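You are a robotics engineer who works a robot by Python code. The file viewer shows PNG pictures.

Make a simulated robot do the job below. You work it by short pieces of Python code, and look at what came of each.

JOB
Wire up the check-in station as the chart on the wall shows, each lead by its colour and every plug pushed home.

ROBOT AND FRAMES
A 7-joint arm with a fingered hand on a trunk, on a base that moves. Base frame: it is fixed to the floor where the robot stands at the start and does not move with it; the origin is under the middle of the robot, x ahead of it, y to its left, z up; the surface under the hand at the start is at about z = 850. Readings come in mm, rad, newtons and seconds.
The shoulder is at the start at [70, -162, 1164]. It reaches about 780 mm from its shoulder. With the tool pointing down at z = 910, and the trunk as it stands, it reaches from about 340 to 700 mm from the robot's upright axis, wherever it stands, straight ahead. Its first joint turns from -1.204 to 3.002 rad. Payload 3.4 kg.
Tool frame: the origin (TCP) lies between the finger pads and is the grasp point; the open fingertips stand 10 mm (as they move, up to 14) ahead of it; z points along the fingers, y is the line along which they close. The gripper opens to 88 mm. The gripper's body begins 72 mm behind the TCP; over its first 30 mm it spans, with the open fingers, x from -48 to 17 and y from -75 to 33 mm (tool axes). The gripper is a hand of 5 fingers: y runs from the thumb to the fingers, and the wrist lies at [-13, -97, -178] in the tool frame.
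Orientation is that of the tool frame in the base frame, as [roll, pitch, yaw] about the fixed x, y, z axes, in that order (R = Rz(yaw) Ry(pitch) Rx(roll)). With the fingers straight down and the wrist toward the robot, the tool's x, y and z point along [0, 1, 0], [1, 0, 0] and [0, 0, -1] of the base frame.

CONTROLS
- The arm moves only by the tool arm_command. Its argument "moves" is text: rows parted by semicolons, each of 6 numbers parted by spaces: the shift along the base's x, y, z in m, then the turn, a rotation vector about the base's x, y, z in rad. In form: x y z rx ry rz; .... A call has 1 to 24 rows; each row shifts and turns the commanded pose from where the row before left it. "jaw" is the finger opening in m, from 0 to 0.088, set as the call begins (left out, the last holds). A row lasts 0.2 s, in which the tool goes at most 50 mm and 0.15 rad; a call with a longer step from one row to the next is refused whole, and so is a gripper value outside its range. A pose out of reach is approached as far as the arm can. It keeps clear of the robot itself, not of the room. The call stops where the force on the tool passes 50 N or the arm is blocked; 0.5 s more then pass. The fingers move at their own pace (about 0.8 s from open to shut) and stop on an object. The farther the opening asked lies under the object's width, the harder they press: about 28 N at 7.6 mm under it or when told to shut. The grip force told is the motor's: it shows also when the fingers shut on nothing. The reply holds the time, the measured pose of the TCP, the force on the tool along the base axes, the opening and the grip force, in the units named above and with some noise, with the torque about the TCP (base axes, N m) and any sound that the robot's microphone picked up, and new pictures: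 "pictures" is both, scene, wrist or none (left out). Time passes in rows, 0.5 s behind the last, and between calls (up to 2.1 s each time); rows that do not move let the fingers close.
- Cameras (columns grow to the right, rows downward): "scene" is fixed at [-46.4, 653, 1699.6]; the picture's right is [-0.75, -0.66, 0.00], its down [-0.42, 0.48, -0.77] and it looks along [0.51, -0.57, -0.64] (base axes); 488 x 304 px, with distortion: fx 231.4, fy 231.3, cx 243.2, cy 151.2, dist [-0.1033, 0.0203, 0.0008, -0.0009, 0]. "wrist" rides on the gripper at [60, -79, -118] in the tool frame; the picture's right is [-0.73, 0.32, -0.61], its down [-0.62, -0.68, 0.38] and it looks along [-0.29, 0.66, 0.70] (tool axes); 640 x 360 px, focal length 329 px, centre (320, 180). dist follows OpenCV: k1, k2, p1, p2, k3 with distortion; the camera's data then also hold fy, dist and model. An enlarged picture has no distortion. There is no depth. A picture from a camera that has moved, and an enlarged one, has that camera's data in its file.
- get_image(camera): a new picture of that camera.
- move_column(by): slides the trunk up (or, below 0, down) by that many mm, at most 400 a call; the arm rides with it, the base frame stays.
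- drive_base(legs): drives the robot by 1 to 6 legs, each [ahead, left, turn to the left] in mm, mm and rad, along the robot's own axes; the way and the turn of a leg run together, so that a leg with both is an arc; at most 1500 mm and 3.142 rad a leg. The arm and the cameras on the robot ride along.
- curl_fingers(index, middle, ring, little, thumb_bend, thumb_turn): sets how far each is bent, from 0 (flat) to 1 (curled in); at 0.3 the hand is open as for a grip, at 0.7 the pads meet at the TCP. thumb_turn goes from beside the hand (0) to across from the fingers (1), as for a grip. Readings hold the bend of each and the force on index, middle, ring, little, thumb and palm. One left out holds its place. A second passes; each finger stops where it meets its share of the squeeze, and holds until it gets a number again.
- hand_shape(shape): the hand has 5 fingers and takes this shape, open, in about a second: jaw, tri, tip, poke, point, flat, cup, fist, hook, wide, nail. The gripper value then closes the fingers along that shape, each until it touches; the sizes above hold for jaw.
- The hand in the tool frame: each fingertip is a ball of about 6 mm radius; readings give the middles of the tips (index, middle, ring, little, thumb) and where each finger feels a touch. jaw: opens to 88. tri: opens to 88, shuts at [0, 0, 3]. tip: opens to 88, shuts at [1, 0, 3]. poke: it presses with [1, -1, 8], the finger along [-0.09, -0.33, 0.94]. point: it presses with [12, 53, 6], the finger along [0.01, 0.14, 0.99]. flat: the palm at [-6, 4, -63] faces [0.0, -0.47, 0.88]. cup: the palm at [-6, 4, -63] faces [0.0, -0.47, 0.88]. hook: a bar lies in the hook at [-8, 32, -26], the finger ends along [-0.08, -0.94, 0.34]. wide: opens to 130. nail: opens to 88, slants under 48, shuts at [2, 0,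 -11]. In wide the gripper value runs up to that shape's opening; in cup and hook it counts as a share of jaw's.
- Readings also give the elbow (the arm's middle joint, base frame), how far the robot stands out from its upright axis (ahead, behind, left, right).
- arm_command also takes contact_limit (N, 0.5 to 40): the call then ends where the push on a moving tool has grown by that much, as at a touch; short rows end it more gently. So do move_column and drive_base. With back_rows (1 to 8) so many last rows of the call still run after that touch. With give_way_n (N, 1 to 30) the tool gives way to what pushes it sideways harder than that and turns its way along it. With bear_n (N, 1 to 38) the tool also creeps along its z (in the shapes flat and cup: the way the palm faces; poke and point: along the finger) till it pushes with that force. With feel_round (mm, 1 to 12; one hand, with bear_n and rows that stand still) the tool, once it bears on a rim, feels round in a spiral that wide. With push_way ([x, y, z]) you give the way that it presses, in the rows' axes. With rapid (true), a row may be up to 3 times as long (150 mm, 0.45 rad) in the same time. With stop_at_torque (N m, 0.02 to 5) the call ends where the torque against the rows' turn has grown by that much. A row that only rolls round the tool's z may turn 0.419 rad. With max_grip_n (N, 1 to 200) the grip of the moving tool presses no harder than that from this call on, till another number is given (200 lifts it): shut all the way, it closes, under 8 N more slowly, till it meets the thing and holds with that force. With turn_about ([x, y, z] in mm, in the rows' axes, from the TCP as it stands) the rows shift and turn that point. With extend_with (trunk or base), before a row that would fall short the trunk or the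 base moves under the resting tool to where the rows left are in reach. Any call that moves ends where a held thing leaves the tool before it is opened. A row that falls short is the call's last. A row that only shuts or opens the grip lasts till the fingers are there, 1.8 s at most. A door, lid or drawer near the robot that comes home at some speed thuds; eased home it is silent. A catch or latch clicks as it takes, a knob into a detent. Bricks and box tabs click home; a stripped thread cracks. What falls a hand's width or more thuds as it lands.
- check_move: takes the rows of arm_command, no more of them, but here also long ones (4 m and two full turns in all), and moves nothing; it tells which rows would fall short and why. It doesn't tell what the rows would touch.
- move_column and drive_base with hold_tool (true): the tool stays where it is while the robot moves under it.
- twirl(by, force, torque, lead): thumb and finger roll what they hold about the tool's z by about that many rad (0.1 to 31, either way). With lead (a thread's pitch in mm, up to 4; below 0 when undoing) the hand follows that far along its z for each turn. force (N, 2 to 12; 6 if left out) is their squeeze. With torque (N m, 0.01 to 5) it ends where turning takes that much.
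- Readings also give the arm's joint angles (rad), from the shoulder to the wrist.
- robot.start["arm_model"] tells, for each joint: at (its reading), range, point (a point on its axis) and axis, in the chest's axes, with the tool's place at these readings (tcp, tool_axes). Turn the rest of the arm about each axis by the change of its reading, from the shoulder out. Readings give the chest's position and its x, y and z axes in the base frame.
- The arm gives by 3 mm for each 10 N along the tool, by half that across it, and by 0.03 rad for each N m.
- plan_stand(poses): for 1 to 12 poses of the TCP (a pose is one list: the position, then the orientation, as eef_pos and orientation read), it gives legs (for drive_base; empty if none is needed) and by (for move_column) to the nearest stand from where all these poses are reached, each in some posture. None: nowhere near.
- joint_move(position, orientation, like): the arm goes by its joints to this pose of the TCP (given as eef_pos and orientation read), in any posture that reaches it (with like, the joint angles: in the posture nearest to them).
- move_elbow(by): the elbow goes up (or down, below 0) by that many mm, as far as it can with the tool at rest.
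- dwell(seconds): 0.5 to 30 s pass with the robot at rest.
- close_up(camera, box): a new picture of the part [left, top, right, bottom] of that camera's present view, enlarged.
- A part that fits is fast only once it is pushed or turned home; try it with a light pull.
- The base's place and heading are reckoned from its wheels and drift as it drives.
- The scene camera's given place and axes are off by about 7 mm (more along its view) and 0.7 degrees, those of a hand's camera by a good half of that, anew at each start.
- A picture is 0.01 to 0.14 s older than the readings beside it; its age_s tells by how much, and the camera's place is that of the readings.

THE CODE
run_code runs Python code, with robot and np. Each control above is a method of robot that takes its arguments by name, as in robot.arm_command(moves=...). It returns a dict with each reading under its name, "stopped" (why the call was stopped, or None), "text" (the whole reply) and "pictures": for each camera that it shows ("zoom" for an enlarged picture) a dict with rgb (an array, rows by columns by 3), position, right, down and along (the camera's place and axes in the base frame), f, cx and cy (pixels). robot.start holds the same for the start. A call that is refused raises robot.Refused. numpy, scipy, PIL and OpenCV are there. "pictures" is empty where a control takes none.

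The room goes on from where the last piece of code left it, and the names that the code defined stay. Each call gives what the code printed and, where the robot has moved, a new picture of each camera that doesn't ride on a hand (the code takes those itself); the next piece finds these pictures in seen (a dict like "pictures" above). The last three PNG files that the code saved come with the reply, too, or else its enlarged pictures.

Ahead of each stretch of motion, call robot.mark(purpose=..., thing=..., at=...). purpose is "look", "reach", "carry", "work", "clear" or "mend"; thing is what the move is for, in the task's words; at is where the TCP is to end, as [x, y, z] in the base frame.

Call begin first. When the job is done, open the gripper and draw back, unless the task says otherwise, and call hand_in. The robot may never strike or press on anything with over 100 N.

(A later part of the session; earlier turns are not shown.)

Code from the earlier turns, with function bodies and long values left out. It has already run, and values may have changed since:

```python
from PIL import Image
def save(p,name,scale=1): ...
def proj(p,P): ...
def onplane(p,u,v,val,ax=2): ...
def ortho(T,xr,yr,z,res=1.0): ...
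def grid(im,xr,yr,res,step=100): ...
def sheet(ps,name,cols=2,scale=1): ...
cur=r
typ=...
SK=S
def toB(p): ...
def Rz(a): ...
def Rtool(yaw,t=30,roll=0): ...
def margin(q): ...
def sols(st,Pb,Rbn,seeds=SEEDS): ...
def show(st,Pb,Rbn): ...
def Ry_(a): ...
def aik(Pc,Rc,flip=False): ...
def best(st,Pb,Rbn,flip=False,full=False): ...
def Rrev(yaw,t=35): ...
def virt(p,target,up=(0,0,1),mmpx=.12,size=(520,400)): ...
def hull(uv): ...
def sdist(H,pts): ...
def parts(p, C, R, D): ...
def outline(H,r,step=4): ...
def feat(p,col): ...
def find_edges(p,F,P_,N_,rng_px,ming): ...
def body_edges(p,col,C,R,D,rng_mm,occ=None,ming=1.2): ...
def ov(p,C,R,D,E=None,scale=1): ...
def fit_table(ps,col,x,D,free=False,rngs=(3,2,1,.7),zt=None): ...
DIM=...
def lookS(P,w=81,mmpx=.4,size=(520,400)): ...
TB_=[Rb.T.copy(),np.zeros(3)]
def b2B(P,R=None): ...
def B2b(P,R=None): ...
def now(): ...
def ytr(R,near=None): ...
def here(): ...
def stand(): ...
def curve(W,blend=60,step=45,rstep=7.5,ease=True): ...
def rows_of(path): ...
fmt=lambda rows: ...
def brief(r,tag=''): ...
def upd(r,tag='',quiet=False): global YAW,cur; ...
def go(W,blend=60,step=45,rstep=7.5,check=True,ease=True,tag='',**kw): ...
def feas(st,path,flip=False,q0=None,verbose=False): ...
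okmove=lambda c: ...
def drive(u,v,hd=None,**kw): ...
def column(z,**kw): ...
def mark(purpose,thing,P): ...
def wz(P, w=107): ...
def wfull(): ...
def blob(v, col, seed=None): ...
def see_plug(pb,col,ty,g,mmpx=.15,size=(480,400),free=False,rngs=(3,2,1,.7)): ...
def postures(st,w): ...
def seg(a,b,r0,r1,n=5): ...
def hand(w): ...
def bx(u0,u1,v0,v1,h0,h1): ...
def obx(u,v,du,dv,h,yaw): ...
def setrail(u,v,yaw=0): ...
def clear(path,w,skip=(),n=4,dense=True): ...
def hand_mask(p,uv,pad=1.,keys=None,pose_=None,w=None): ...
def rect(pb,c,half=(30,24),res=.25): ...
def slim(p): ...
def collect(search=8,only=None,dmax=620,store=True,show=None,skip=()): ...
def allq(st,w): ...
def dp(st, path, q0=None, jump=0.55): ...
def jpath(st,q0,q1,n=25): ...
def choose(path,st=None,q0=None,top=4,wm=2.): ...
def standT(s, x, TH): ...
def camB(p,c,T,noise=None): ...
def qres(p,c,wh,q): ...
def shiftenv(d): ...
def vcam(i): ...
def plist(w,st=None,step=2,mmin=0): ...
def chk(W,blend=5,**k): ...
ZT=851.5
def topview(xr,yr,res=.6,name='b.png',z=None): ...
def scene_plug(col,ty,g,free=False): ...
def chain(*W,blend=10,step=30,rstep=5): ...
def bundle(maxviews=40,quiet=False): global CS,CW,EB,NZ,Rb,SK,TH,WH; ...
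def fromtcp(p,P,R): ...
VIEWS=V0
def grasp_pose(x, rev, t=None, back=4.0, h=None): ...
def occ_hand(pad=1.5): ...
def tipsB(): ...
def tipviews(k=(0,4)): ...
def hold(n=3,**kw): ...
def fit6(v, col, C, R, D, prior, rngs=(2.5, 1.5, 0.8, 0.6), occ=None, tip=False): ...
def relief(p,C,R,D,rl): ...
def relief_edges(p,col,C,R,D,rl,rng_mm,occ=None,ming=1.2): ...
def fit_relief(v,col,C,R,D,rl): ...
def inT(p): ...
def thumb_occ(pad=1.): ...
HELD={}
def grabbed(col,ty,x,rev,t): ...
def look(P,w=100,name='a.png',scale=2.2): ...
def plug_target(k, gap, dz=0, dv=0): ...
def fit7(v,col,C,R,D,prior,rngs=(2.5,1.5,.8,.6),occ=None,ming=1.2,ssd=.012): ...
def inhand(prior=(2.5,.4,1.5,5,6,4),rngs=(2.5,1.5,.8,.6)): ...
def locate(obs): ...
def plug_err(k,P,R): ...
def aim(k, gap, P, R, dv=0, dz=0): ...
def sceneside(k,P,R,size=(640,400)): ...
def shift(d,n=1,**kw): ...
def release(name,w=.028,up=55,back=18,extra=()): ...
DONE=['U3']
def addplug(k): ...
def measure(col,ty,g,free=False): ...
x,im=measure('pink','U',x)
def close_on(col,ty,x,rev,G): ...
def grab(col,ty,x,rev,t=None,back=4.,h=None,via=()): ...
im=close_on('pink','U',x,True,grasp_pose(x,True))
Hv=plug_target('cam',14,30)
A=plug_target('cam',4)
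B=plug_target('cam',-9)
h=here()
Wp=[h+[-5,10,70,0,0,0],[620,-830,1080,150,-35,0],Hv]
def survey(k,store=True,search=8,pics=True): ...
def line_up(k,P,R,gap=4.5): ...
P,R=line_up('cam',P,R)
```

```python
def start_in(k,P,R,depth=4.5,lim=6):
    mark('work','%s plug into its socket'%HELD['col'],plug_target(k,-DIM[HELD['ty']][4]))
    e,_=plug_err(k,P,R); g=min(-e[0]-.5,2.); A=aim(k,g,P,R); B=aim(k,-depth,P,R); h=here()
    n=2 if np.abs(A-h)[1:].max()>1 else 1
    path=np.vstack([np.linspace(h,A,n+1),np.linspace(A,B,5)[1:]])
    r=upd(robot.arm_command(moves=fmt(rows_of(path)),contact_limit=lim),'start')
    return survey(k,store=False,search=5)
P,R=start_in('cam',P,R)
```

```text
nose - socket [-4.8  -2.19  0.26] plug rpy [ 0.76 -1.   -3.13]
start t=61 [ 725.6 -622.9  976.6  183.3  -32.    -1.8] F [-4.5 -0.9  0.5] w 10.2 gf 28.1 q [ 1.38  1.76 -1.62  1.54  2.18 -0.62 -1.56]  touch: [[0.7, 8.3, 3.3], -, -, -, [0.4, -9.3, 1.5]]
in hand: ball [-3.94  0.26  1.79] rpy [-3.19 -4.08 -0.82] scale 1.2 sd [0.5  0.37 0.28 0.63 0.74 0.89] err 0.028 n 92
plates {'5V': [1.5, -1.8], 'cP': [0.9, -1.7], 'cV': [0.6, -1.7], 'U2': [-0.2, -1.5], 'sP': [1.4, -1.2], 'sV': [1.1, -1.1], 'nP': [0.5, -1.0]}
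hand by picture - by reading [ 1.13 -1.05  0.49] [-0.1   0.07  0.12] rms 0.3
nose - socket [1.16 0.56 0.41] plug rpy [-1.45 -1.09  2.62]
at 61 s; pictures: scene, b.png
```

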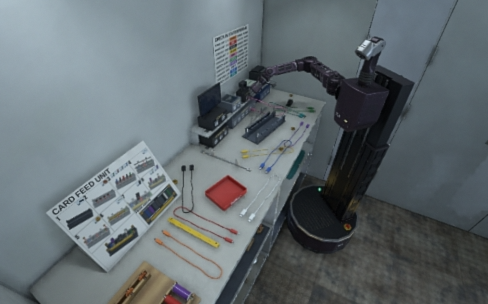

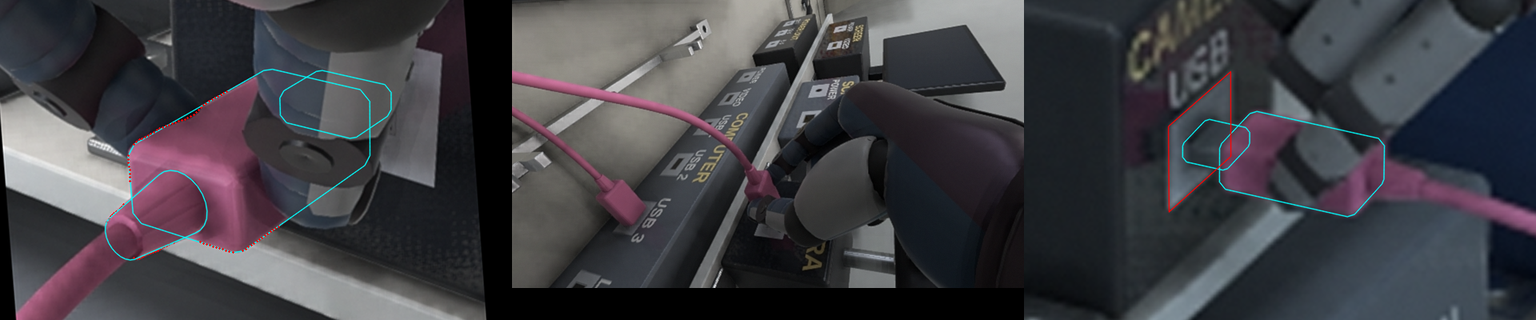

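```python
def feel(bear=13,rad=2,n=6):
    way=[float(x) for x in TB_[0].T@[1,0,0]]
    return upd(robot.arm_command(moves=fmt([np.zeros(6)]*n),bear_n=bear,feel_round=rad,push_way=way),'feel')
feel(); P,R=survey('cam',store=False,search=5)
```

```text
feel t=65 [ 734.8 -624.1  977.9  184.2  -30.5   -2.3] F [-5.4 -1.7 -0.4] w 10.2 gf 28.0 q [ 1.4   1.72 -1.61  1.46  2.24 -0.69 -1.61] stopped in row 6: it sank and bears again, or is held from two sides; the commanded pose is now the measured one mean force: [-6.45, -2.52, 0.42] | touch: [[1.5, 8.4, 3.3], -, -, -, [0.7, -9.0, 2.3]] | the tool went since the first touch: [8.2, 2.1, 1.7] | heard: snap | stopped in row 6: it sank and bears again, or is held from two sides; the commanded pose is now the measured one
in hand: ball [-4.    0.17  2.19] rpy [-0.9  -1.82 -2.84] scale 1.7 sd [0.53 0.36 0.29 0.65 0.68 0.92] err 0.025 n 98
plates {'cP': [-1.3, -0.6], 'cV': [-0.9, -0.7], 'U2': [-0.4, -0.7], 'sP': [-2.4, -1.2], 'sV': [-1.8, -1.1], 'nP': [-0.9, -1.0], 'nL': [-0.7, -1.0]}
hand by picture - by reading [0.53 0.29 0.84] [-0.12  0.1   0.1 ] rms 0.3
nose - socket [ 8.67  0.47 -0.57] plug rpy [1.02 2.88 1.52]
at 65 s; pictures: scene, b.png
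```

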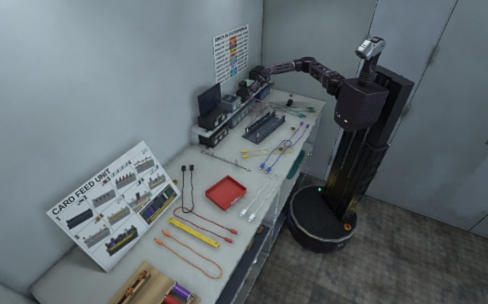

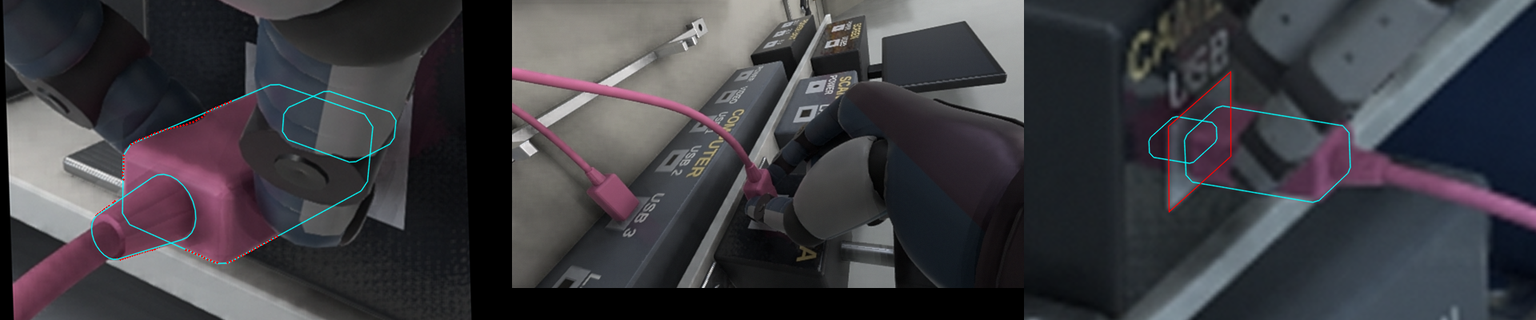

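```python
def Fb(): return TB_[0]@np.array(cur['ft_force'])
def tug(k,press=0.,pull=2.5):
    F=Fb(); d=(-F[0]+pull)/1.5; lat=np.clip(F[1:]/2.,-1.2,1.2)*(np.abs(F[1:])>1.2)
    D=([[press/2,*lat/2]]*2+[[0,0,0]]+[[-(d+press)/3,0,0]]*3) if press else [[-d/3,*lat/3]]*3
    upd(robot.arm_command(moves=fmt([np.r_[TB_[0].T@np.array(x)/1000,0,0,0] for x in D])),'pull')
    P,R=survey(k,store=False,search=5); return plug_err(k,P,R)[0]
e=tug('cam',press=3)
```

```text
pull t=68 [ 733.  -623.2  979.6  184.1  -30.6   -2.2] F [ 0.5 -0.2 -2.6] w 10.2 gf 28.0 q [ 1.39  1.74 -1.6   1.48  2.22 -0.68 -1.59]  touch: [[0.5, 8.4, 2.2], -, -, -, [-0.2, -8.7, 2.0]]
in hand: ball [-3.94  0.15  2.06] rpy [-1.37 -1.33 -2.81] scale 1.2 sd [0.52 0.36 0.28 0.62 0.67 0.89] err 0.028 n 97
plates {'cP': [1.1, -0.9], 'cV': [0.8, -0.8], 'U2': [0.3, -0.5], 'sP': [2.4, -0.7], 'sV': [1.7, -0.7], 'nP': [0.7, -0.5], 'nL': [0.5, -0.5]}
hand by picture - by reading [ 1.27 -0.87 -0.77] [-0.11  0.01  0.07] rms 0.3
nose - socket [ 8.14 -0.08 -0.15] plug rpy [0.55 3.19 1.44]
nose - socket [ 8.14 -0.08 -0.15] plug rpy [0.55 3.19 1.44]
at 67 s; pictures: scene, b.png
```

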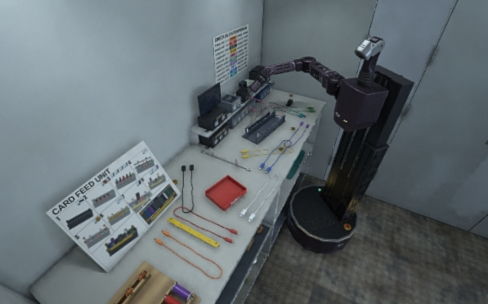

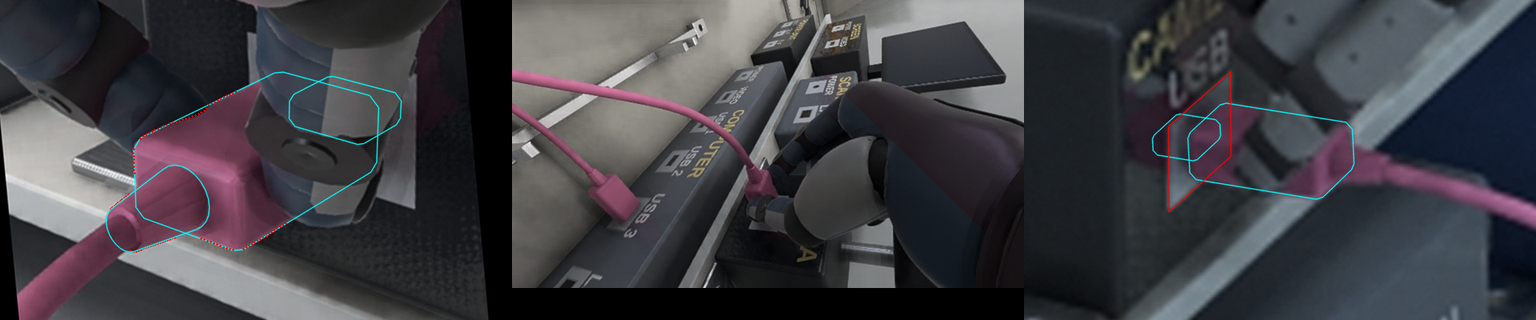

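```python
release('pink lead, second plug',.03,up=45,back=25)
LEAD={'12V':'orange','sP':'orange','19V':'red','cP':'red','cV':'black','sV':'black','5V':'yellow','nP':'yellow','U3':'pink','cam':'pink','L1':'green','nL':'green','U1':'purple','pad':'purple','U2':'white','pU':'white','cL':'blue','L2':'blue','L3':'teal','pL':'teal'}
def seated(ks,name='b.png',obs=None):
    obs=collect(search=5,store=False,skip=DONE) if obs is None else obs; P,R=locate(obs); ims=[]
    for k in ks:
        D=DIM[typ[k]]; C=SK[k]-[D[0]/2,0,0]; f=toB(wfull()); uv=proj(f,C)
        if not(10<uv[0]<630 and 10<uv[1]<350): print(k,'out of view'); continue
        z=inT(wz(C-[4,0,0],max(107,62*329/np.linalg.norm(C-f['position'])*16/9*.8))); z['position']=P+R@z['position']
        for a in('right','down','along'): z[a]=R@z[a]
        v=virt(z,C,mmpx=.12,size=(520,380)); o=fit7(v,LEAD[k],C,np.eye(3),D,[3,.5,.5,3,3,3],occ=lambda p,uv:hand_mask(p,uv,1,None,(P,R)),ssd=.004)
        fr=o[0]+o[1][:,0]*D[0]/2-SK[k]; print(k,'body front - plate',fr,'rpy',o[2][3:6],'err %.3f n %d'%o[5:]); ims.append(o[4])
    return ims
DONE.append('cam'); addplug('cam')
ims=seated(['cam','U3']); sheet(ims+[lookS(SK['cam']-[18,0,0],40,.16,(520,380))],'b.png',3)
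topview((280,760),(-1080,-560),name='a.png');
```

```text
release t=70 [ 706.3 -623.8 1024.6  184.2  -30.6   -2.2] F [-0.2  0.   0.6] w 31.1 gf 0.1 q [ 1.38  1.83 -1.46  1.64  2.09 -0.76 -1.4 ]  
plates {'12V': [-2.4, -0.3], '5V': [-2.1, -0.2], 'cP': [-1.4, -0.1], 'cV': [-1.2, 0.0], 'U1': [-0.9, 0.1], 'U2': [-0.7, 0.2], 'sP': [-2.0, -0.8], 'sV': [-1.7, -0.6], 'nP': [-1.0, -0.4], 'nL': [-0.8, -0.3]}
hand by picture - by reading [-0.14 -0.82 -1.08] [-0.11  0.04  0.02] rms 0.2
cam body front - plate [-0.71  0.11  0.06] rpy [-0.41  2.65  2.15] err 0.030 n 153
U3 body front - plate [-0.67 -0.04  0.43] rpy [-0.72 -0.49  0.19] err 0.022 n 185
at 70 s; pictures: scene, b.png, a.png
```

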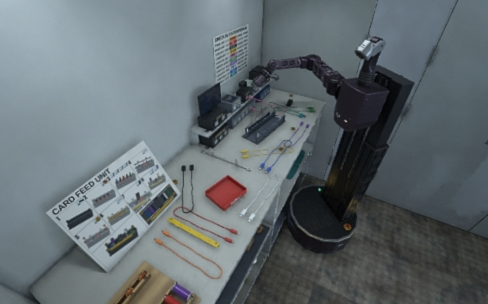

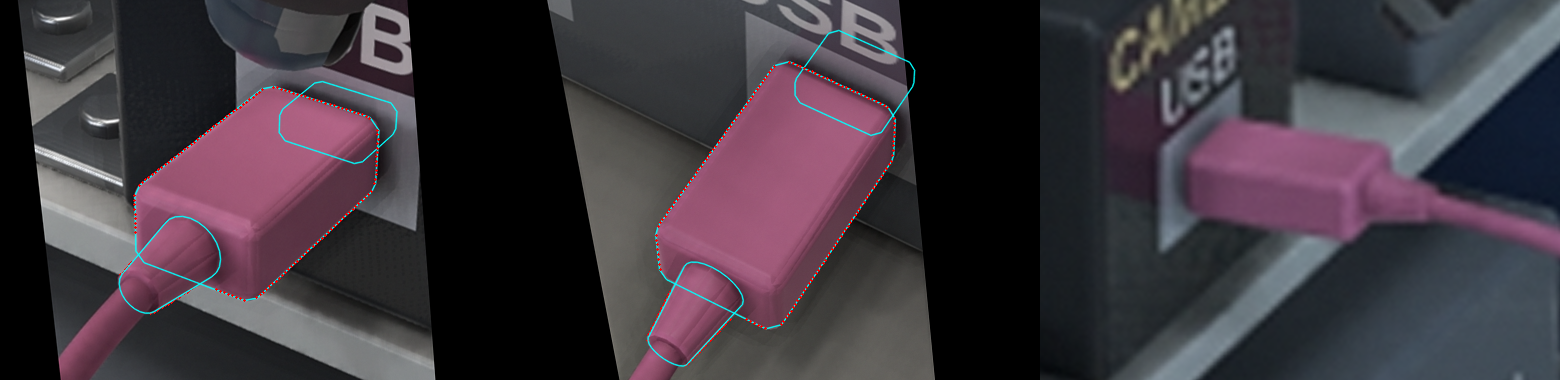

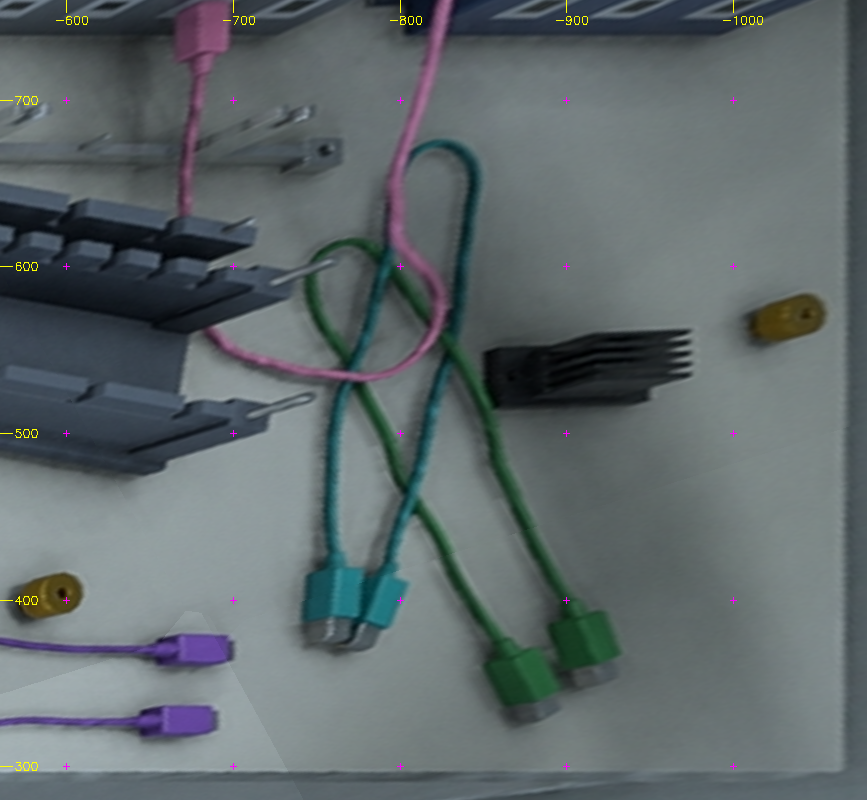

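```python
st=stand(); print(st)
G=grasp_pose([403,-757,178],False); Hv=G+[0,0,50,0,0,0]; h=here()
Wp=[[560,-700,1040,180,0,0],Hv]
print(clear(curve([h]+Wp+[G],[150,5]),30)); print(chk(Wp+[G],[150,5],step=50,rstep=8))
L3=np.array([704,SK['L3'][1],880,0,30,0])
for z in (1190,1250,1310,1370):
    s=(st[0],st[1],st[2],z); out=[]
    for W in ([Hv,G],[G,G+[0,0,150,0,0,0],[520,-880,1050,90,30,0],L3+[-30,0,80,0,0,0],L3],[L3+[-30,0,80,0,0,0],L3,L3+[20,0,0,0,0,0]],[L3+[0,-20,130,0,0,0],L3+[36,-20,96,0,0,0]]):
        a=dp(s,chain(*W)); out.append(None if a is None else (round(a[1].max(),2),a[0][a[1].argmax()]))
    print(z,*out,sep='\n   ')
```

```text
(np.float64(49.68994420726884), np.float64(-560.2153335986077), np.float64(47.45190489211066), 1184.3)
[(14.8, 'curl', 'table'), (38.3, 'ttip', 'plugcam'), (38.5, 'ttip', 'upper'), (40.1, 'itip', 'plugcam')]
every row is in reach
1190
   (np.float64(0.41), array([ 0.35,  2.04, -1.67,  1.8 , -0.03,  1.01,  1.13]))
   (np.float64(0.11), array([-0.56,  1.93, -1.17,  1.71, -2.64, -1.05, -2.49]))
   (np.float64(0.65), array([ 1.42,  0.69,  1.82,  1.59, -0.92, -0.75,  0.01]))
   (np.float64(0.77), array([ 1.7 ,  0.79,  1.72,  1.42, -1.23, -0.63,  0.11]))
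1250
   (np.float64(0.47), array([ 0.35,  1.86, -1.74,  1.68,  0.04,  0.95,  1.03]))
   (np.float64(0.14), array([-0.83,  1.76, -0.85,  1.55, -2.7 , -0.99, -2.44]))
   (np.float64(0.64), array([ 1.12,  0.65,  1.93,  1.5 , -0.78, -0.77,  0.14]))
   (np.float64(0.71), array([ 1.38,  0.78,  1.85,  1.37, -1.03, -0.68,  0.16]))
1310
   (np.float64(0.46), array([-0.03,  1.67, -1.48,  1.52,  0.2 ,  0.94,  0.89]))
   (np.float64(-0.08), array([ 0.11,  1.5 , -1.63,  1.34, -2.94, -0.96, -2.26]))
   (np.float64(0.62), array([ 0.77,  0.56,  1.92,  1.37, -0.66, -0.79,  0.42]))
   (np.float64(0.7), array([-0.26,  1.84, -1.16,  1.27, -2.16,  0.42, -0.02]))
1370
   (np.float64(0.39), array([ 0.43,  1.46, -2.01,  1.29,  0.28,  0.97,  0.83]))
   (np.float64(-0.13), array([ 0.16,  1.28, -1.74,  1.04, -2.87, -1.04, -2.29]))
   None
   (np.float64(0.63), array([ 0.61,  0.65,  1.83,  1.11, -0.7 , -0.77,  0.7 ]))
at 70 s; pictures: scene
```

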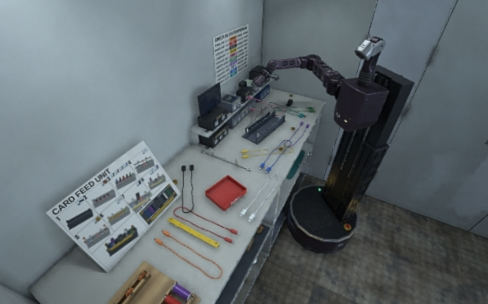

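```python
mark('reach','teal lead, first plug',G)
go([[560,-700,1050,180,0,0],Hv],blend=150,jaw=.028)
f=toB(wfull()); save(f,'a.png',1.5)
def wtop(P,half=60,res=.2,z=None,w=300):
    z=ZT+13 if z is None else z; pb=toB(wz(np.r_[P[:2],z],w)); xr=(P[0]-half,P[0]+half); yr=(P[1]-half,P[1]+half)
    return grid(ortho([toB(wfull()),pb] if False else [pb],xr,yr,z,res),xr,yr,res,20)
Image.fromarray(wtop([415,-770],w=400)).save('b.png')
```

```text
t=73 [ 409.4 -756.2  911.5  178.3   30.1   -0.2] F [ 0.4 -0.9 -0.7] w 28.3 gf 0.0 q [ 1.33  2.21 -1.99  1.82  2.42 -1.24 -1.37]
at 73 s; pictures: scene, a.png, b.png
```

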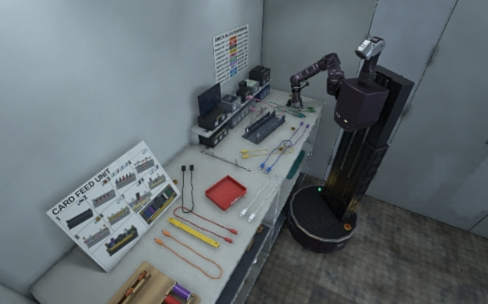

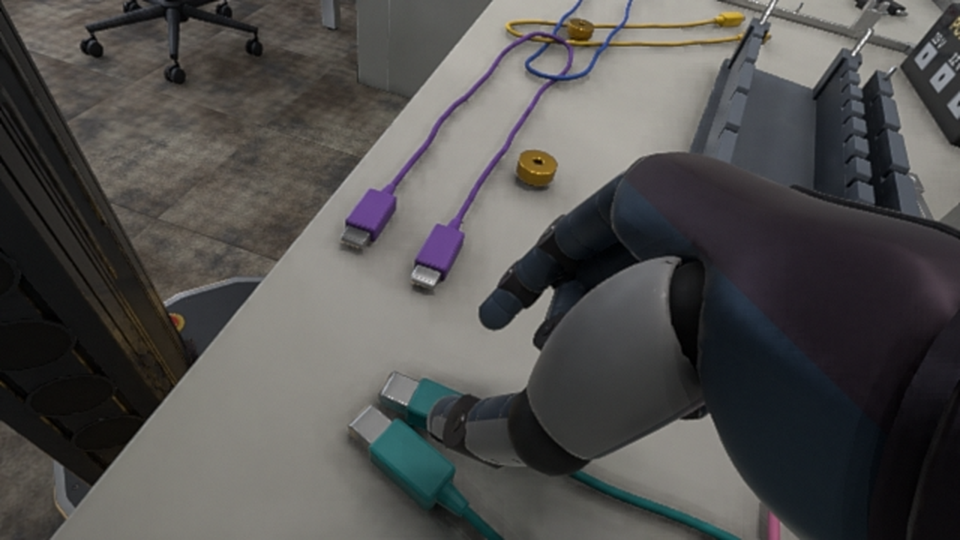

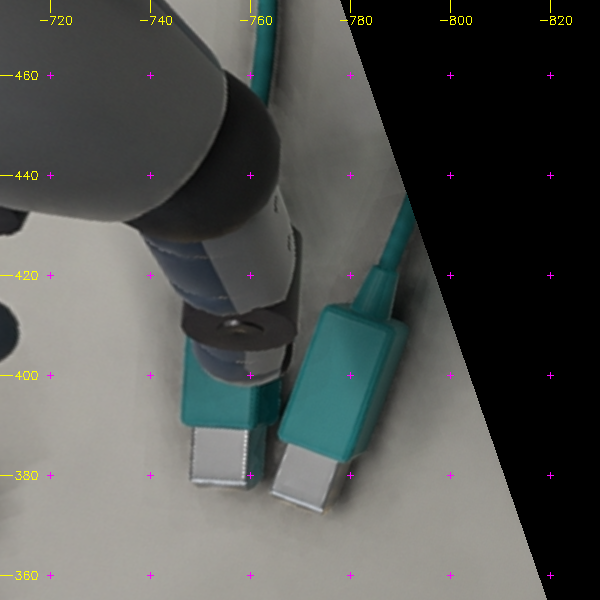

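```python
def table_fit(col,ty,g,D=None,mask=None,prior=(4,4,.7,1,1,5),rngs=(3,2,1,.7)):
    D=DIM[ty] if D is None else D; C=np.array([g[0],g[1],ZT+D[2]/2]); f=toB(wfull()); w=max(107,75*329/np.linalg.norm(C-f['position'])*16/9*.8)
    v=virt(toB(wz(C,w)),C,mmpx=.11,size=(640,480)); oc=occ_hand(1.5)
    o=fit7(v,col,C,Rz(g[2]),D,prior,rngs,oc if mask is None else (lambda p,uv:oc(p,uv)|mask(p,uv)),ssd=.003)
    x=np.r_[o[0][:2],np.degrees(np.arctan2(o[1][1,0],o[1][0,0]))]; print('plug',x,'z %.1f'%(o[0][2]-ZT-D[2]/2),'tilt',o[2][3:5],'err %.3f n %d'%o[5:]); return x,o[4]
def other(g,ty):
    def m(p,uv):
        b,t,rl,s=parts(p,np.array([g[0],g[1],ZT+DIM[ty][2]/2]),Rz(g[2]),DIM[ty]); return (sdist(b[0],uv)<b[1]+1.5*s)|(sdist(t[0],uv)<t[1]+s)
    return m
x2,im2=table_fit('teal','L',(398,-777,162),mask=other((405,-754,178),'L'),rngs=(2,1,.7)); x1,im1=table_fit('teal','L',(405,-754,178),mask=other(x2,'L'),rngs=(2,1,.7))
sheet([im1,im2],'a.png')
```

```text
plug [ 398.35 -776.6   159.8 ] z -0.6 tilt [-0.27  1.39] err 0.019 n 202
plug [ 403.77 -753.51  176.49] z -0.9 tilt [-1.05 -0.29] err 0.028 n 63
at 73 s; pictures: a.png
```

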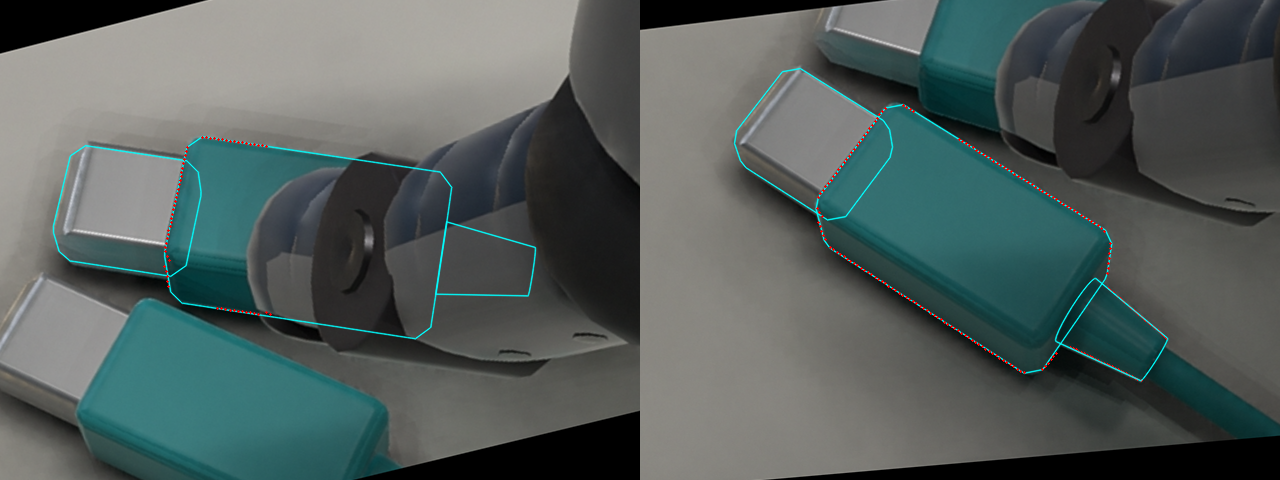

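```python
DIM['L'][4]=12.3
Gb=grasp_pose(x1,False,back=19,h=7.2)
go([Gb+[8,0,15,0,0,0],Gb],blend=8,step=14,contact_limit=None) if False else go([Gb+[8,0,15,0,0,0],Gb],blend=8,step=14)
hold(2,jaw=.052)
x2,im2=table_fit('teal','L',(398,-781,150),mask=other(x1,'L'),rngs=(4,3,2,1,.7)); x1,im1=table_fit('teal','L',x1,mask=other(x2,'L'),rngs=(2,1,.7))
sheet([im1,im2],'a.png'); print(tipsB()[[0,4]])
```

```text
t=75 [ 423.4 -756.4  860.8  176.4   30.     0.2] F [ 1.6 -1.2  2.7] w 28.5 gf 0.1 q [ 1.43  2.09 -2.19  1.69  2.46 -1.14 -1.45]  touch: [-, -, -, -, [-3.7, -22.4, 8.7]]
 t=76 [ 423.  -756.3  860.5  176.4   30.     0.2] F [0.7 0.  0.7] w 38.2 gf 11.9 q [ 1.43  2.09 -2.2   1.69  2.45 -1.14 -1.45]  mean force: [0.25, -0.04, 1.38]
plug [ 398.76 -782.07  141.59] z 0.1 tilt [-0.19 -0.24] err 0.161 n 34
plug [ 402.18 -755.1   173.74] z -1.8 tilt [-2.15  0.39] err 0.032 n 203
[[ 421.77 -733.24  858.38]
 [ 419.73 -780.5   859.18]]
at 77 s; pictures: scene, a.png
```

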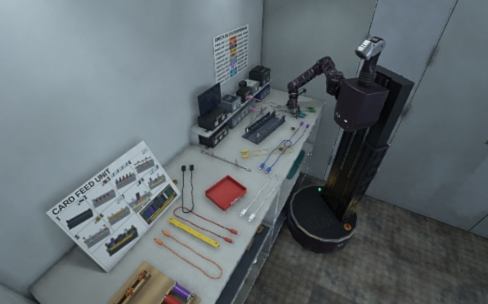

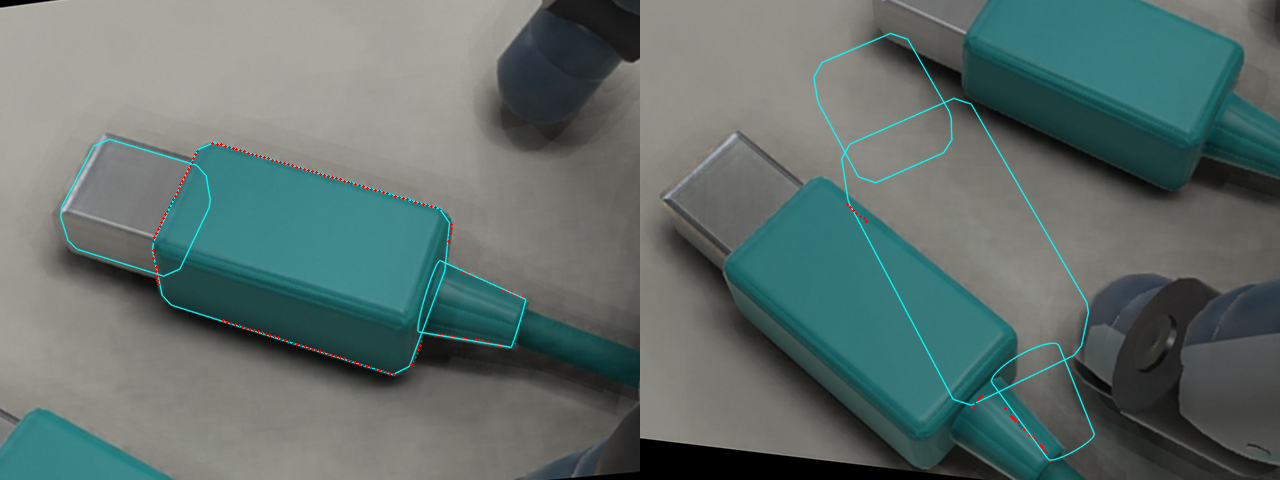

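```python
def toBt(p):
    P,R=now(); q=inT(p); q['position']=P+R@q['position']
    for a in('right','down','along'): q[a]=R@q[a]
    return q
def table_fit(col,ty,g,D=None,mask=None,prior=(4,4,1.5,1,1,5),rngs=(3,2,1,.7),find=False):
    D=DIM[ty] if D is None else D; C=np.array([g[0],g[1],ZT-.5+D[2]/2]); f=toB(wfull()); w=max(107,75*329/np.linalg.norm(C-f['position'])*16/9*.8)
    if find:
        v=virt(toBt(wz(C,w*1.3)),C,mmpx=.2,size=(480,400)); v['tgt']=C; C=onplane(v,*blob(v,col),C[2])
    v=virt(toBt(wz(C,w)),C,mmpx=.11,size=(640,480)); oc=occ_hand(1.5)
    o=fit7(v,col,C,Rz(g[2]),D,prior,rngs,oc if mask is None else (lambda p,uv:oc(p,uv)|mask(p,uv)),ssd=.003)
    x=np.r_[o[0][:2],np.degrees(np.arctan2(o[1][1,0],o[1][0,0])),o[0][2]]; print('plug',x[:3],'z %.1f'%(o[0][2]-ZT-D[2]/2),'tilt',o[2][3:5],'err %.3f n %d'%o[5:]); return x,o[4]
x1,im1=table_fit('teal','L',x1)
G=grasp_pose(x1,False,h=7.6); print(G)
go([G+[8,0,.5,0,0,0],G],blend=3,step=5,jaw=.026,tag='down')
im=close_on('teal','L',x1,False,G); sheet([im1,im],'a.png')
```

```text
plug [ 401.61 -755.13  173.56] z -1.6 tilt [-1.61  0.36] err 0.027 n 221
[ 406.87 -755.73  861.35  173.56   30.      0.  ]
down t=78 [ 408.8 -755.2  862.7  173.6   30.    -0.1] F [ 0.7 -2.7  3.4] w 24.3 gf 0.1 q [ 1.41  2.15 -2.2   1.75  2.46 -1.11 -1.43] stopped in row 6: the held thing left the tool; the commanded pose is now the measured one touch: [[-0.9, 23.0, 7.9], -, -, -, -] | stopped in row 6: the held thing left the tool; the commanded pose is now the measured one
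grip t=80 [ 407.8 -755.7  861.5  173.6   30.     0. ] F [0.7 0.7 0. ] w 5.0 gf 0.1 q [ 1.42  2.15 -2.2   1.75  2.45 -1.1  -1.43]  mean force: [0.08, 0.36, 0.53]
in hand: ball [-5.46  0.2  10.21] rpy [0.08 2.07 1.37] scale 0.1 sd [2.45 0.39 1.2  5.   5.06 3.4 ] err 0.139 n 3
in hand: ball [-5.21  0.04 11.66] rpy [-0.14  8.19  5.39] scale -0.2 sd [2.38 0.38 0.76 4.99 4.32 2.96] err 0.090 n 6
at 80 s; pictures: scene, a.png
```

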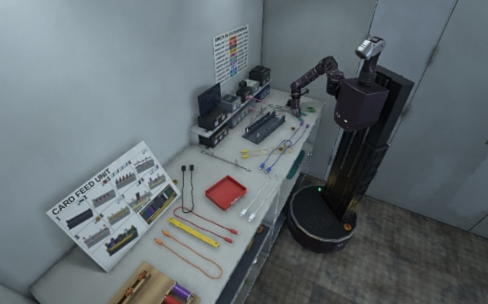

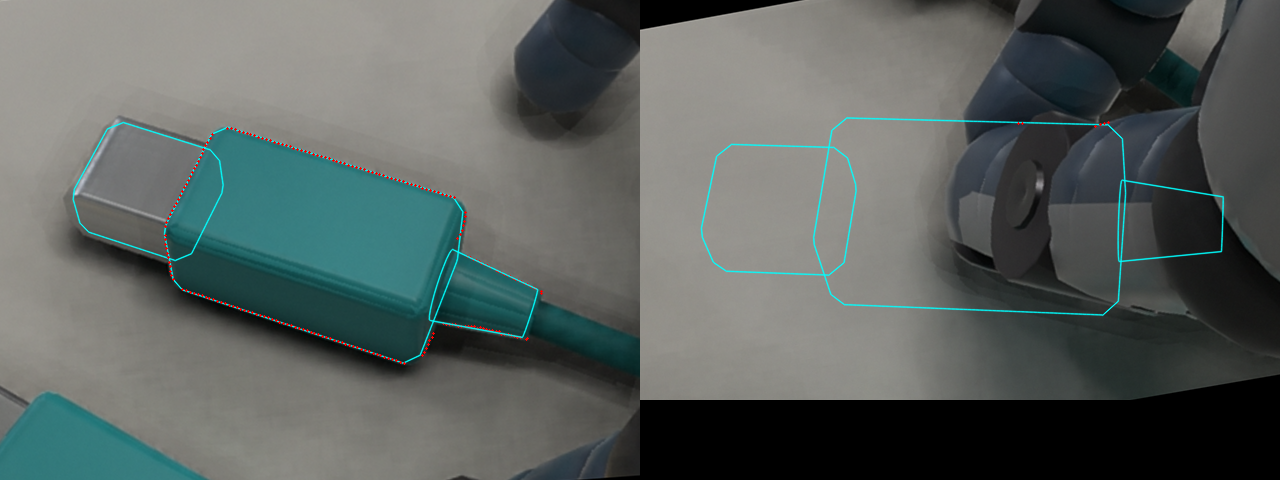

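```python
print(cur['fingertips']); save(wfull(),'a.png',1.5); look([450,-760,870],70,'b.png',2);
```

```text
[[0.8, 8.6, 2.0], [-6.9, -2.4, -40.7], [-20.8, -6.0, -48.7], [-31.4, -6.2, -53.8], [1.1, 0.1, 0.8]]
at 80 s; pictures: a.png, b.png
```

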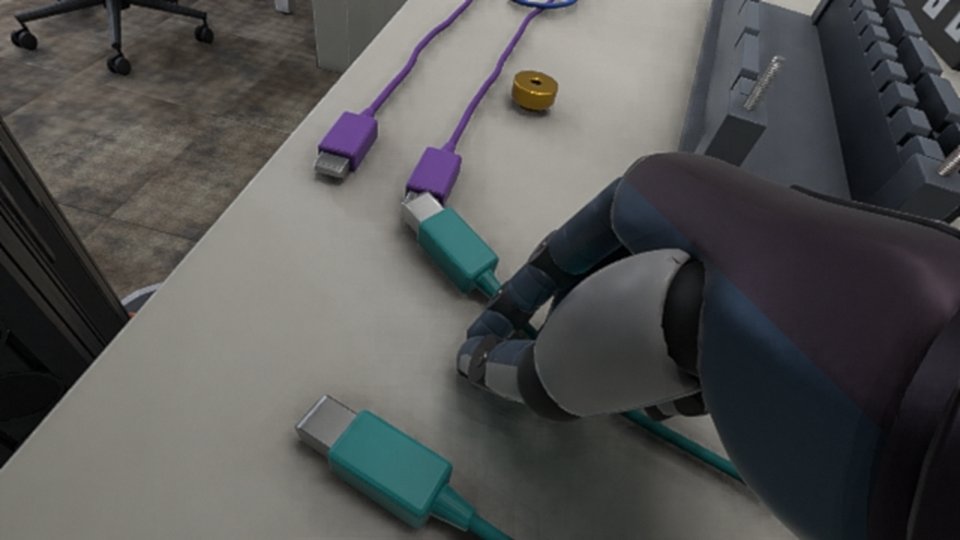

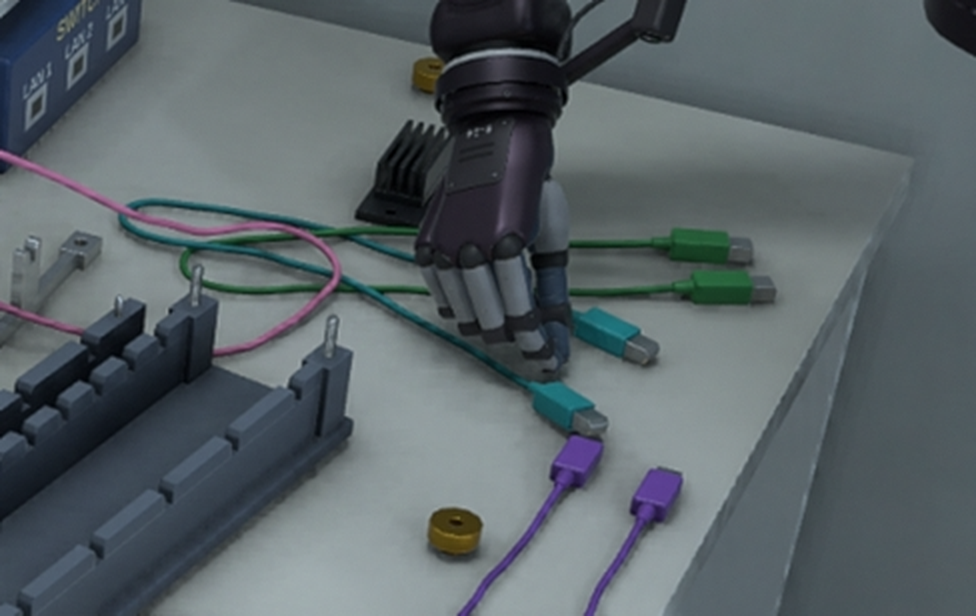

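```python
f=toBt(wfull()); a=onplane(f,458/1.5,250/1.5,858); b=onplane(f,422/1.5,208/1.5,858); g=(a[0],a[1],np.degrees(np.arctan2(*(b-a)[1::-1]))%360); print(g)
x1,im1=table_fit('teal','L',g,find=True,rngs=(4,3,2,1,.7)); x1[2]%=360
def hover_of(G,rev):
    return G+np.r_[np.array([0,0,42]) if rev else Rz(G[3])@[-26,0,36],0,0,0]
G=grasp_pose(x1,False,h=8); Hv=hover_of(G,False); h=here()
mark('mend','teal lead, first plug',G)
go([h+[4,0,25,0,0,0],Hv],blend=15,step=25); hold(1,jaw=.03)
x1,im1=table_fit('teal','L',x1); x1[2]%=360; sheet([im1,wfull()],'a.png'); print(cur['fingertips'])
```

```text
(np.float64(389.876390118992), np.float64(-710.9464197842857), np.float64(138.5317347019454))
plug [ 389.43 -711.1   144.17] z 0.2 tilt [-4.07 -5.69] err 0.048 n 186
 t=82 [ 415.2 -729.5  899.6  144.1   30.     0. ] F [-0.6  0.4  0.1] w 0.0 gf 28.4 q [ 1.35  2.38 -2.1   1.99  2.54 -0.79 -1.11]  
 t=83 [ 415.2 -729.5  899.6  144.2   30.    -0. ] F [-0.1 -0.7 -0.3] w 29.6 gf 0.1 q [ 1.35  2.38 -2.1   1.99  2.54 -0.79 -1.11]  mean force: [0.04, -0.13, -0.1]
plug [ 389.37 -711.18  142.91] z 1.0 tilt [-4.12 -2.4 ] err 0.030 n 186
[[0.2, 20.1, 3.9], [-6.6, -3.1, -39.6], [-21.2, -5.5, -46.9], [-30.3, -7.2, -52.3], [-0.9, -20.9, 1.8]]
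at 83 s; pictures: scene, a.png
```

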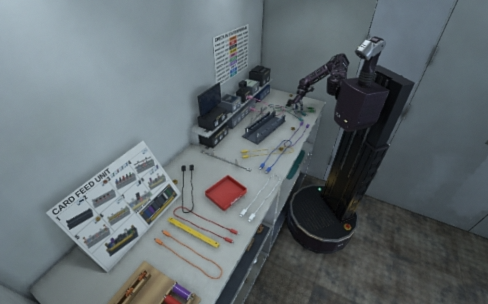

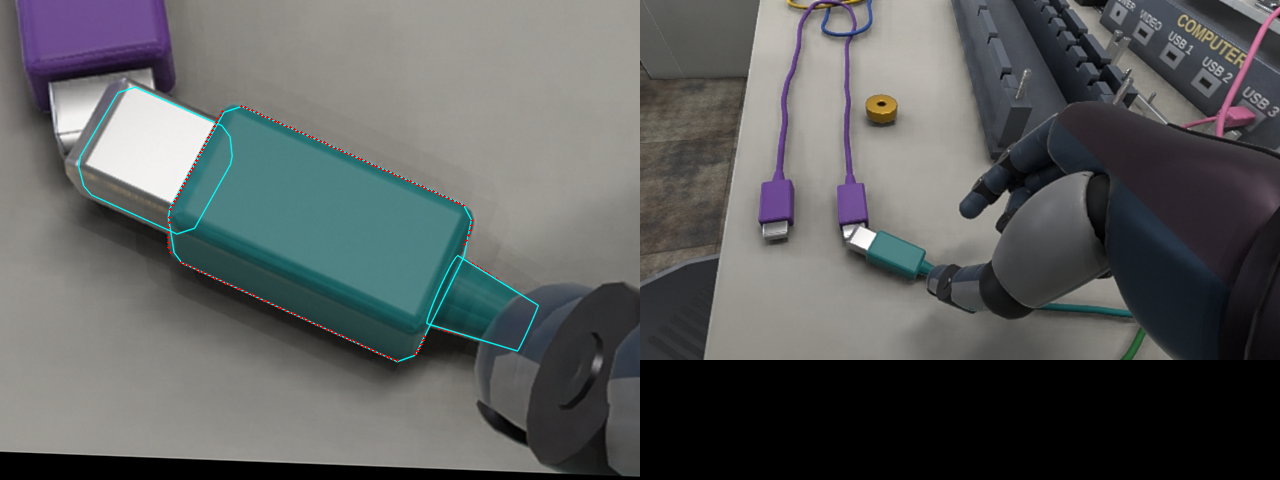

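```python
x1,im1=table_fit('teal','L',x1,prior=(4,4,3,10,10,5)); x1[2]%=360; sheet([im1],'a.png')
```

```text
plug [ 389.18 -711.97  144.48] z 2.6 tilt [-6.29 -5.9 ] err 0.014 n 190
at 83 s; pictures: a.png
```

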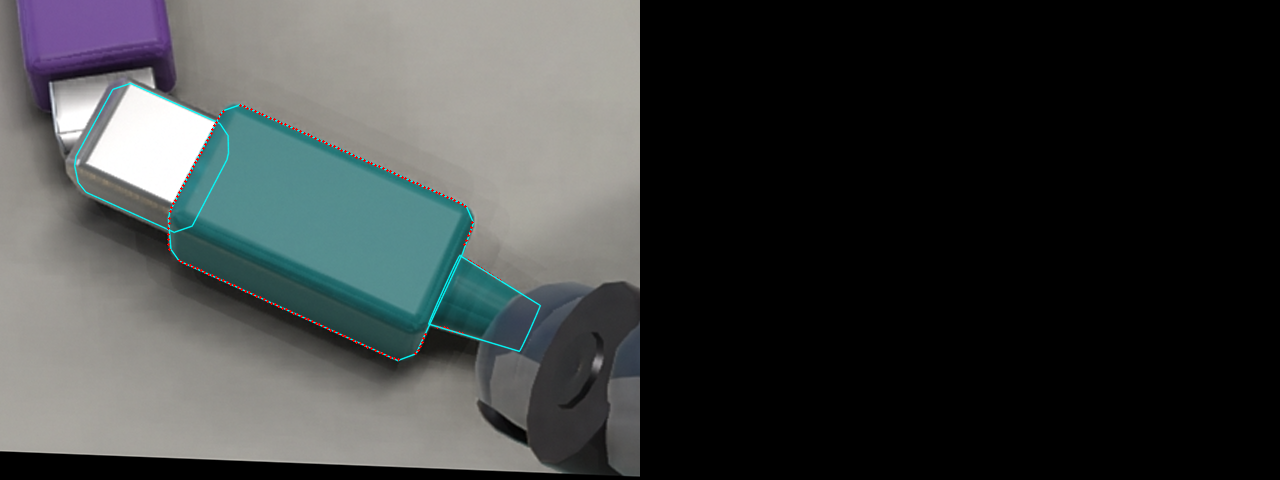

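```python
DIM['L'][4]=13.
def grabbed(col,ty,x,rev,t):
    P,R=now(); ft=np.array(cur['fingertips']); Rn=Rtool(0,t).T@Rz(180 if rev else 0); C=R.T@(np.r_[x[:2],x[3] if len(x)>3 else ZT+DIM[ty][2]/2]-P)
    HELD.update(col=col,ty=ty,rev=rev,t=t,C=C,R=Rn)
def close_on(col,ty,x,rev,G,t=None):
    e=G-here()
    if cur['ft_force'][2]>1.5 or 'touch' in cur: e[2]=max(e[2],.7)
    if np.linalg.norm(e[:3])>5.5 or cur['stopped']: print('OFF by',e); raise RuntimeError('off')
    if 'touch' in cur: upd(robot.arm_command(moves=fmt([np.r_[TB_[0].T@e[:3]/1000,0,0,0]])),'ease'); e=e*0
    rows=[np.r_[TB_[0].T@e[:3]/1000*.8,0,0,0]]+[np.zeros(6)]*3
    r=upd(robot.arm_command(moves=fmt(rows),jaw=0.0),'grip')
    if r['grip_width']<6: raise RuntimeError('missed')
    grabbed(col,ty,x,rev,G[4] if t is None else t); inhand(); return inhand()
G=grasp_pose(x1,False,t=35,h=9.); G[5]=-4
mark('reach','teal lead, first plug',G)
go([G+np.r_[Rz(G[3])@[-7,0,14],0,0,0],G],blend=8,step=14,tag='down')
im=close_on('teal','L',x1,False,G,30); sheet([im],'a.png')
```

```text
down t=85 [ 392.6 -716.1  861.3  144.2   35.    -3.9] F [-0.1 -0.2  2.1] w 30.1 gf 0.1 q [ 1.53  2.38 -2.32  1.92  2.56 -0.82 -1.22]  touch: [-, -, -, -, [-3.7, -22.0, 9.3]]
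ease t=85 [ 394.9 -715.   862.2  144.3   35.    -3.9] F [0.3 0.6 1.2] w 31.3 gf 0.0 q [ 1.52  2.38 -2.32  1.92  2.56 -0.82 -1.21]  touch: [-, -, -, -, [-5.1, -25.0, 9.0]]
grip t=87 [ 395.  -715.   862.1  144.2   35.1   -4. ] F [ 0.4 -0.4  0.3] w 10.5 gf 27.7 q [ 1.53  2.38 -2.32  1.92  2.56 -0.82 -1.21]  mean force: [-0.05, -0.01, -0.02] | touch: [[1.1, 7.7, 3.0], -, -, -, [0.1, -7.9, 1.1]]
in hand: ball [-3.33 -0.13  1.61] rpy [-4.45  0.08  1.59] scale 0.9 sd [0.07 0.34 0.57 1.03 0.73 0.41] err 0.025 n 132
in hand: ball [-3.34 -0.14  1.62] rpy [-4.53 -0.01  1.66] scale 0.9 sd [0.07 0.33 0.65 1.02 0.73 0.38] err 0.026 n 136
at 87 s; pictures: scene, a.png
```

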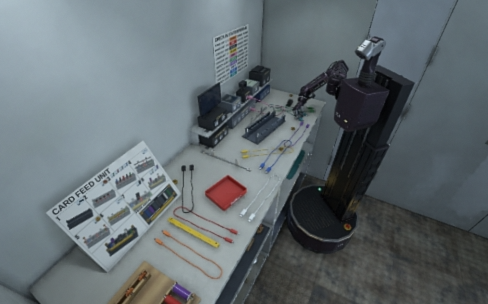

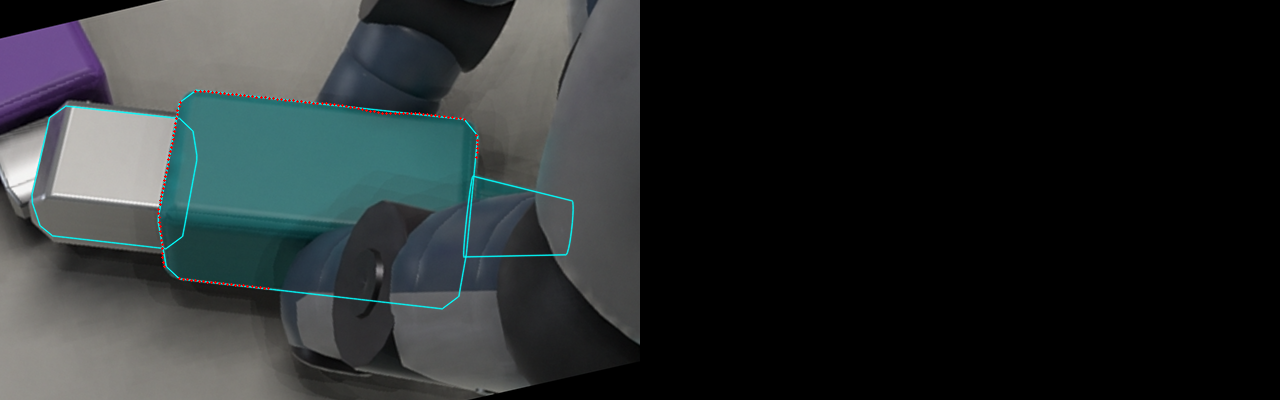

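```python
Hv=plug_target('L3',26,34); A=plug_target('L3',4); B=plug_target('L3',-13); h=here(); print(Hv)
up=h+[0,-15,130,0,0,0]
for mid in ([500,-870,1060,70,30,0],[540,-900,1060,90,30,0],[560,-930,1020,60,20,0],[470,-900,1040,90,30,0]):
    W=[up,mid,Hv,A,B]; a=dp(stand(),chain(h,*W)); i=np.argmin(np.abs(a[0]-cur['joint angles']).max(1))
    print(mid,chk(W,[60,120,5,1],step=50,rstep=8.4),round(a[1][i],2),clear(curve([h]+W,[60,120,5,1]),13,('table',),n=2))
q,m,el=allq(stand(),up); i=np.argmin(np.abs(q-cur['joint angles']).max(1)); print(q[i],m[i])
c=choose(chain(Hv,A,B),q0=q[i])
```

```text
[ 679.71 -955.25  914.44   -1.67   29.92    4.53]
[500, -870, 1060, 70, 30, 0] would fall short: row 4, 5, 6, 7, 8, 9, 10, 11, 12 (row 4: joint 2, 5 at its end (1 is at the shoulder); short by 11.0 mm and 0.052 rad; another posture of the arm reaches the last pose; with extend_with the robot looks for a place from which the rows are in reach) -0.22 [(12.1, 'ttip', 'switch'), (12.8, 'itip', 'switch')]
[540, -900, 1060, 90, 30, 0] would fall short: row 5, 6, 7 (row 5: joint 2, 5 at its end (1 is at the shoulder); short by 23.0 mm and 0.105 rad; another posture of the arm reaches the last pose; with extend_with the robot looks for a place from which the rows are in reach) -0.04 [(12.1, 'ttip', 'switch'), (12.8, 'itip', 'switch')]
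[560, -930, 1020, 60, 20, 0] would fall short: row 4, 5, 6, 7, 8, 9, 10 (row 4: joint 2, 5 at its end (1 is at the shoulder); short by 6.0 mm and 0.035 rad; another posture of the arm reaches the last pose; with extend_with the robot looks for a place from which the rows are in reach) -0.09 [(12.1, 'ttip', 'switch'), (12.8, 'itip', 'switch')]
[470, -900, 1040, 90, 30, 0] would fall short: row 4, 5, 6, 7, 8, 9, 10 (row 4: joint 2, 5 at its end (1 is at the shoulder); short by 13.0 mm and 0.052 rad; another posture of the arm reaches the last pose; with extend_with the robot looks for a place from which the rows are in reach) -0.15 [(12.1, 'ttip', 'switch'), (12.8, 'itip', 'switch')]
[ 1.1   2.52 -1.87  2.06  2.83 -0.99 -1.22] 0.034957407022484954
0 [ 1.42  2.03 -1.95  1.48  0.82 -0.97  2.51] m 0.44 dq 3.7 off 89 zmin 875 elb z 1193 v -918 [(-22.0, 'index', 'sink')]
1 [ 0.85  0.63  1.73  1.48  2.4   1.08 -2.64] m 0.33 dq 3.6 off 693 zmin 915 elb z 1029 v -911 [(16.1, 'itip', 'wall')]
2 [ 1.11  0.68  1.84  1.48 -0.87 -0.9   0.29] m 0.52 dq 3.7 off 620 zmin 915 elb z 1081 v -911 [(-2.0, 'curl', 'wall')]
3 [ 2.18  2.22 -2.05  1.48  0.52 -1.28  2.08] m 0.13 dq 3.3 off 91 zmin 867 elb z 1081 v -927 [(-13.6, 'index', 'sink')]
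at 87 s; pictures: scene
```

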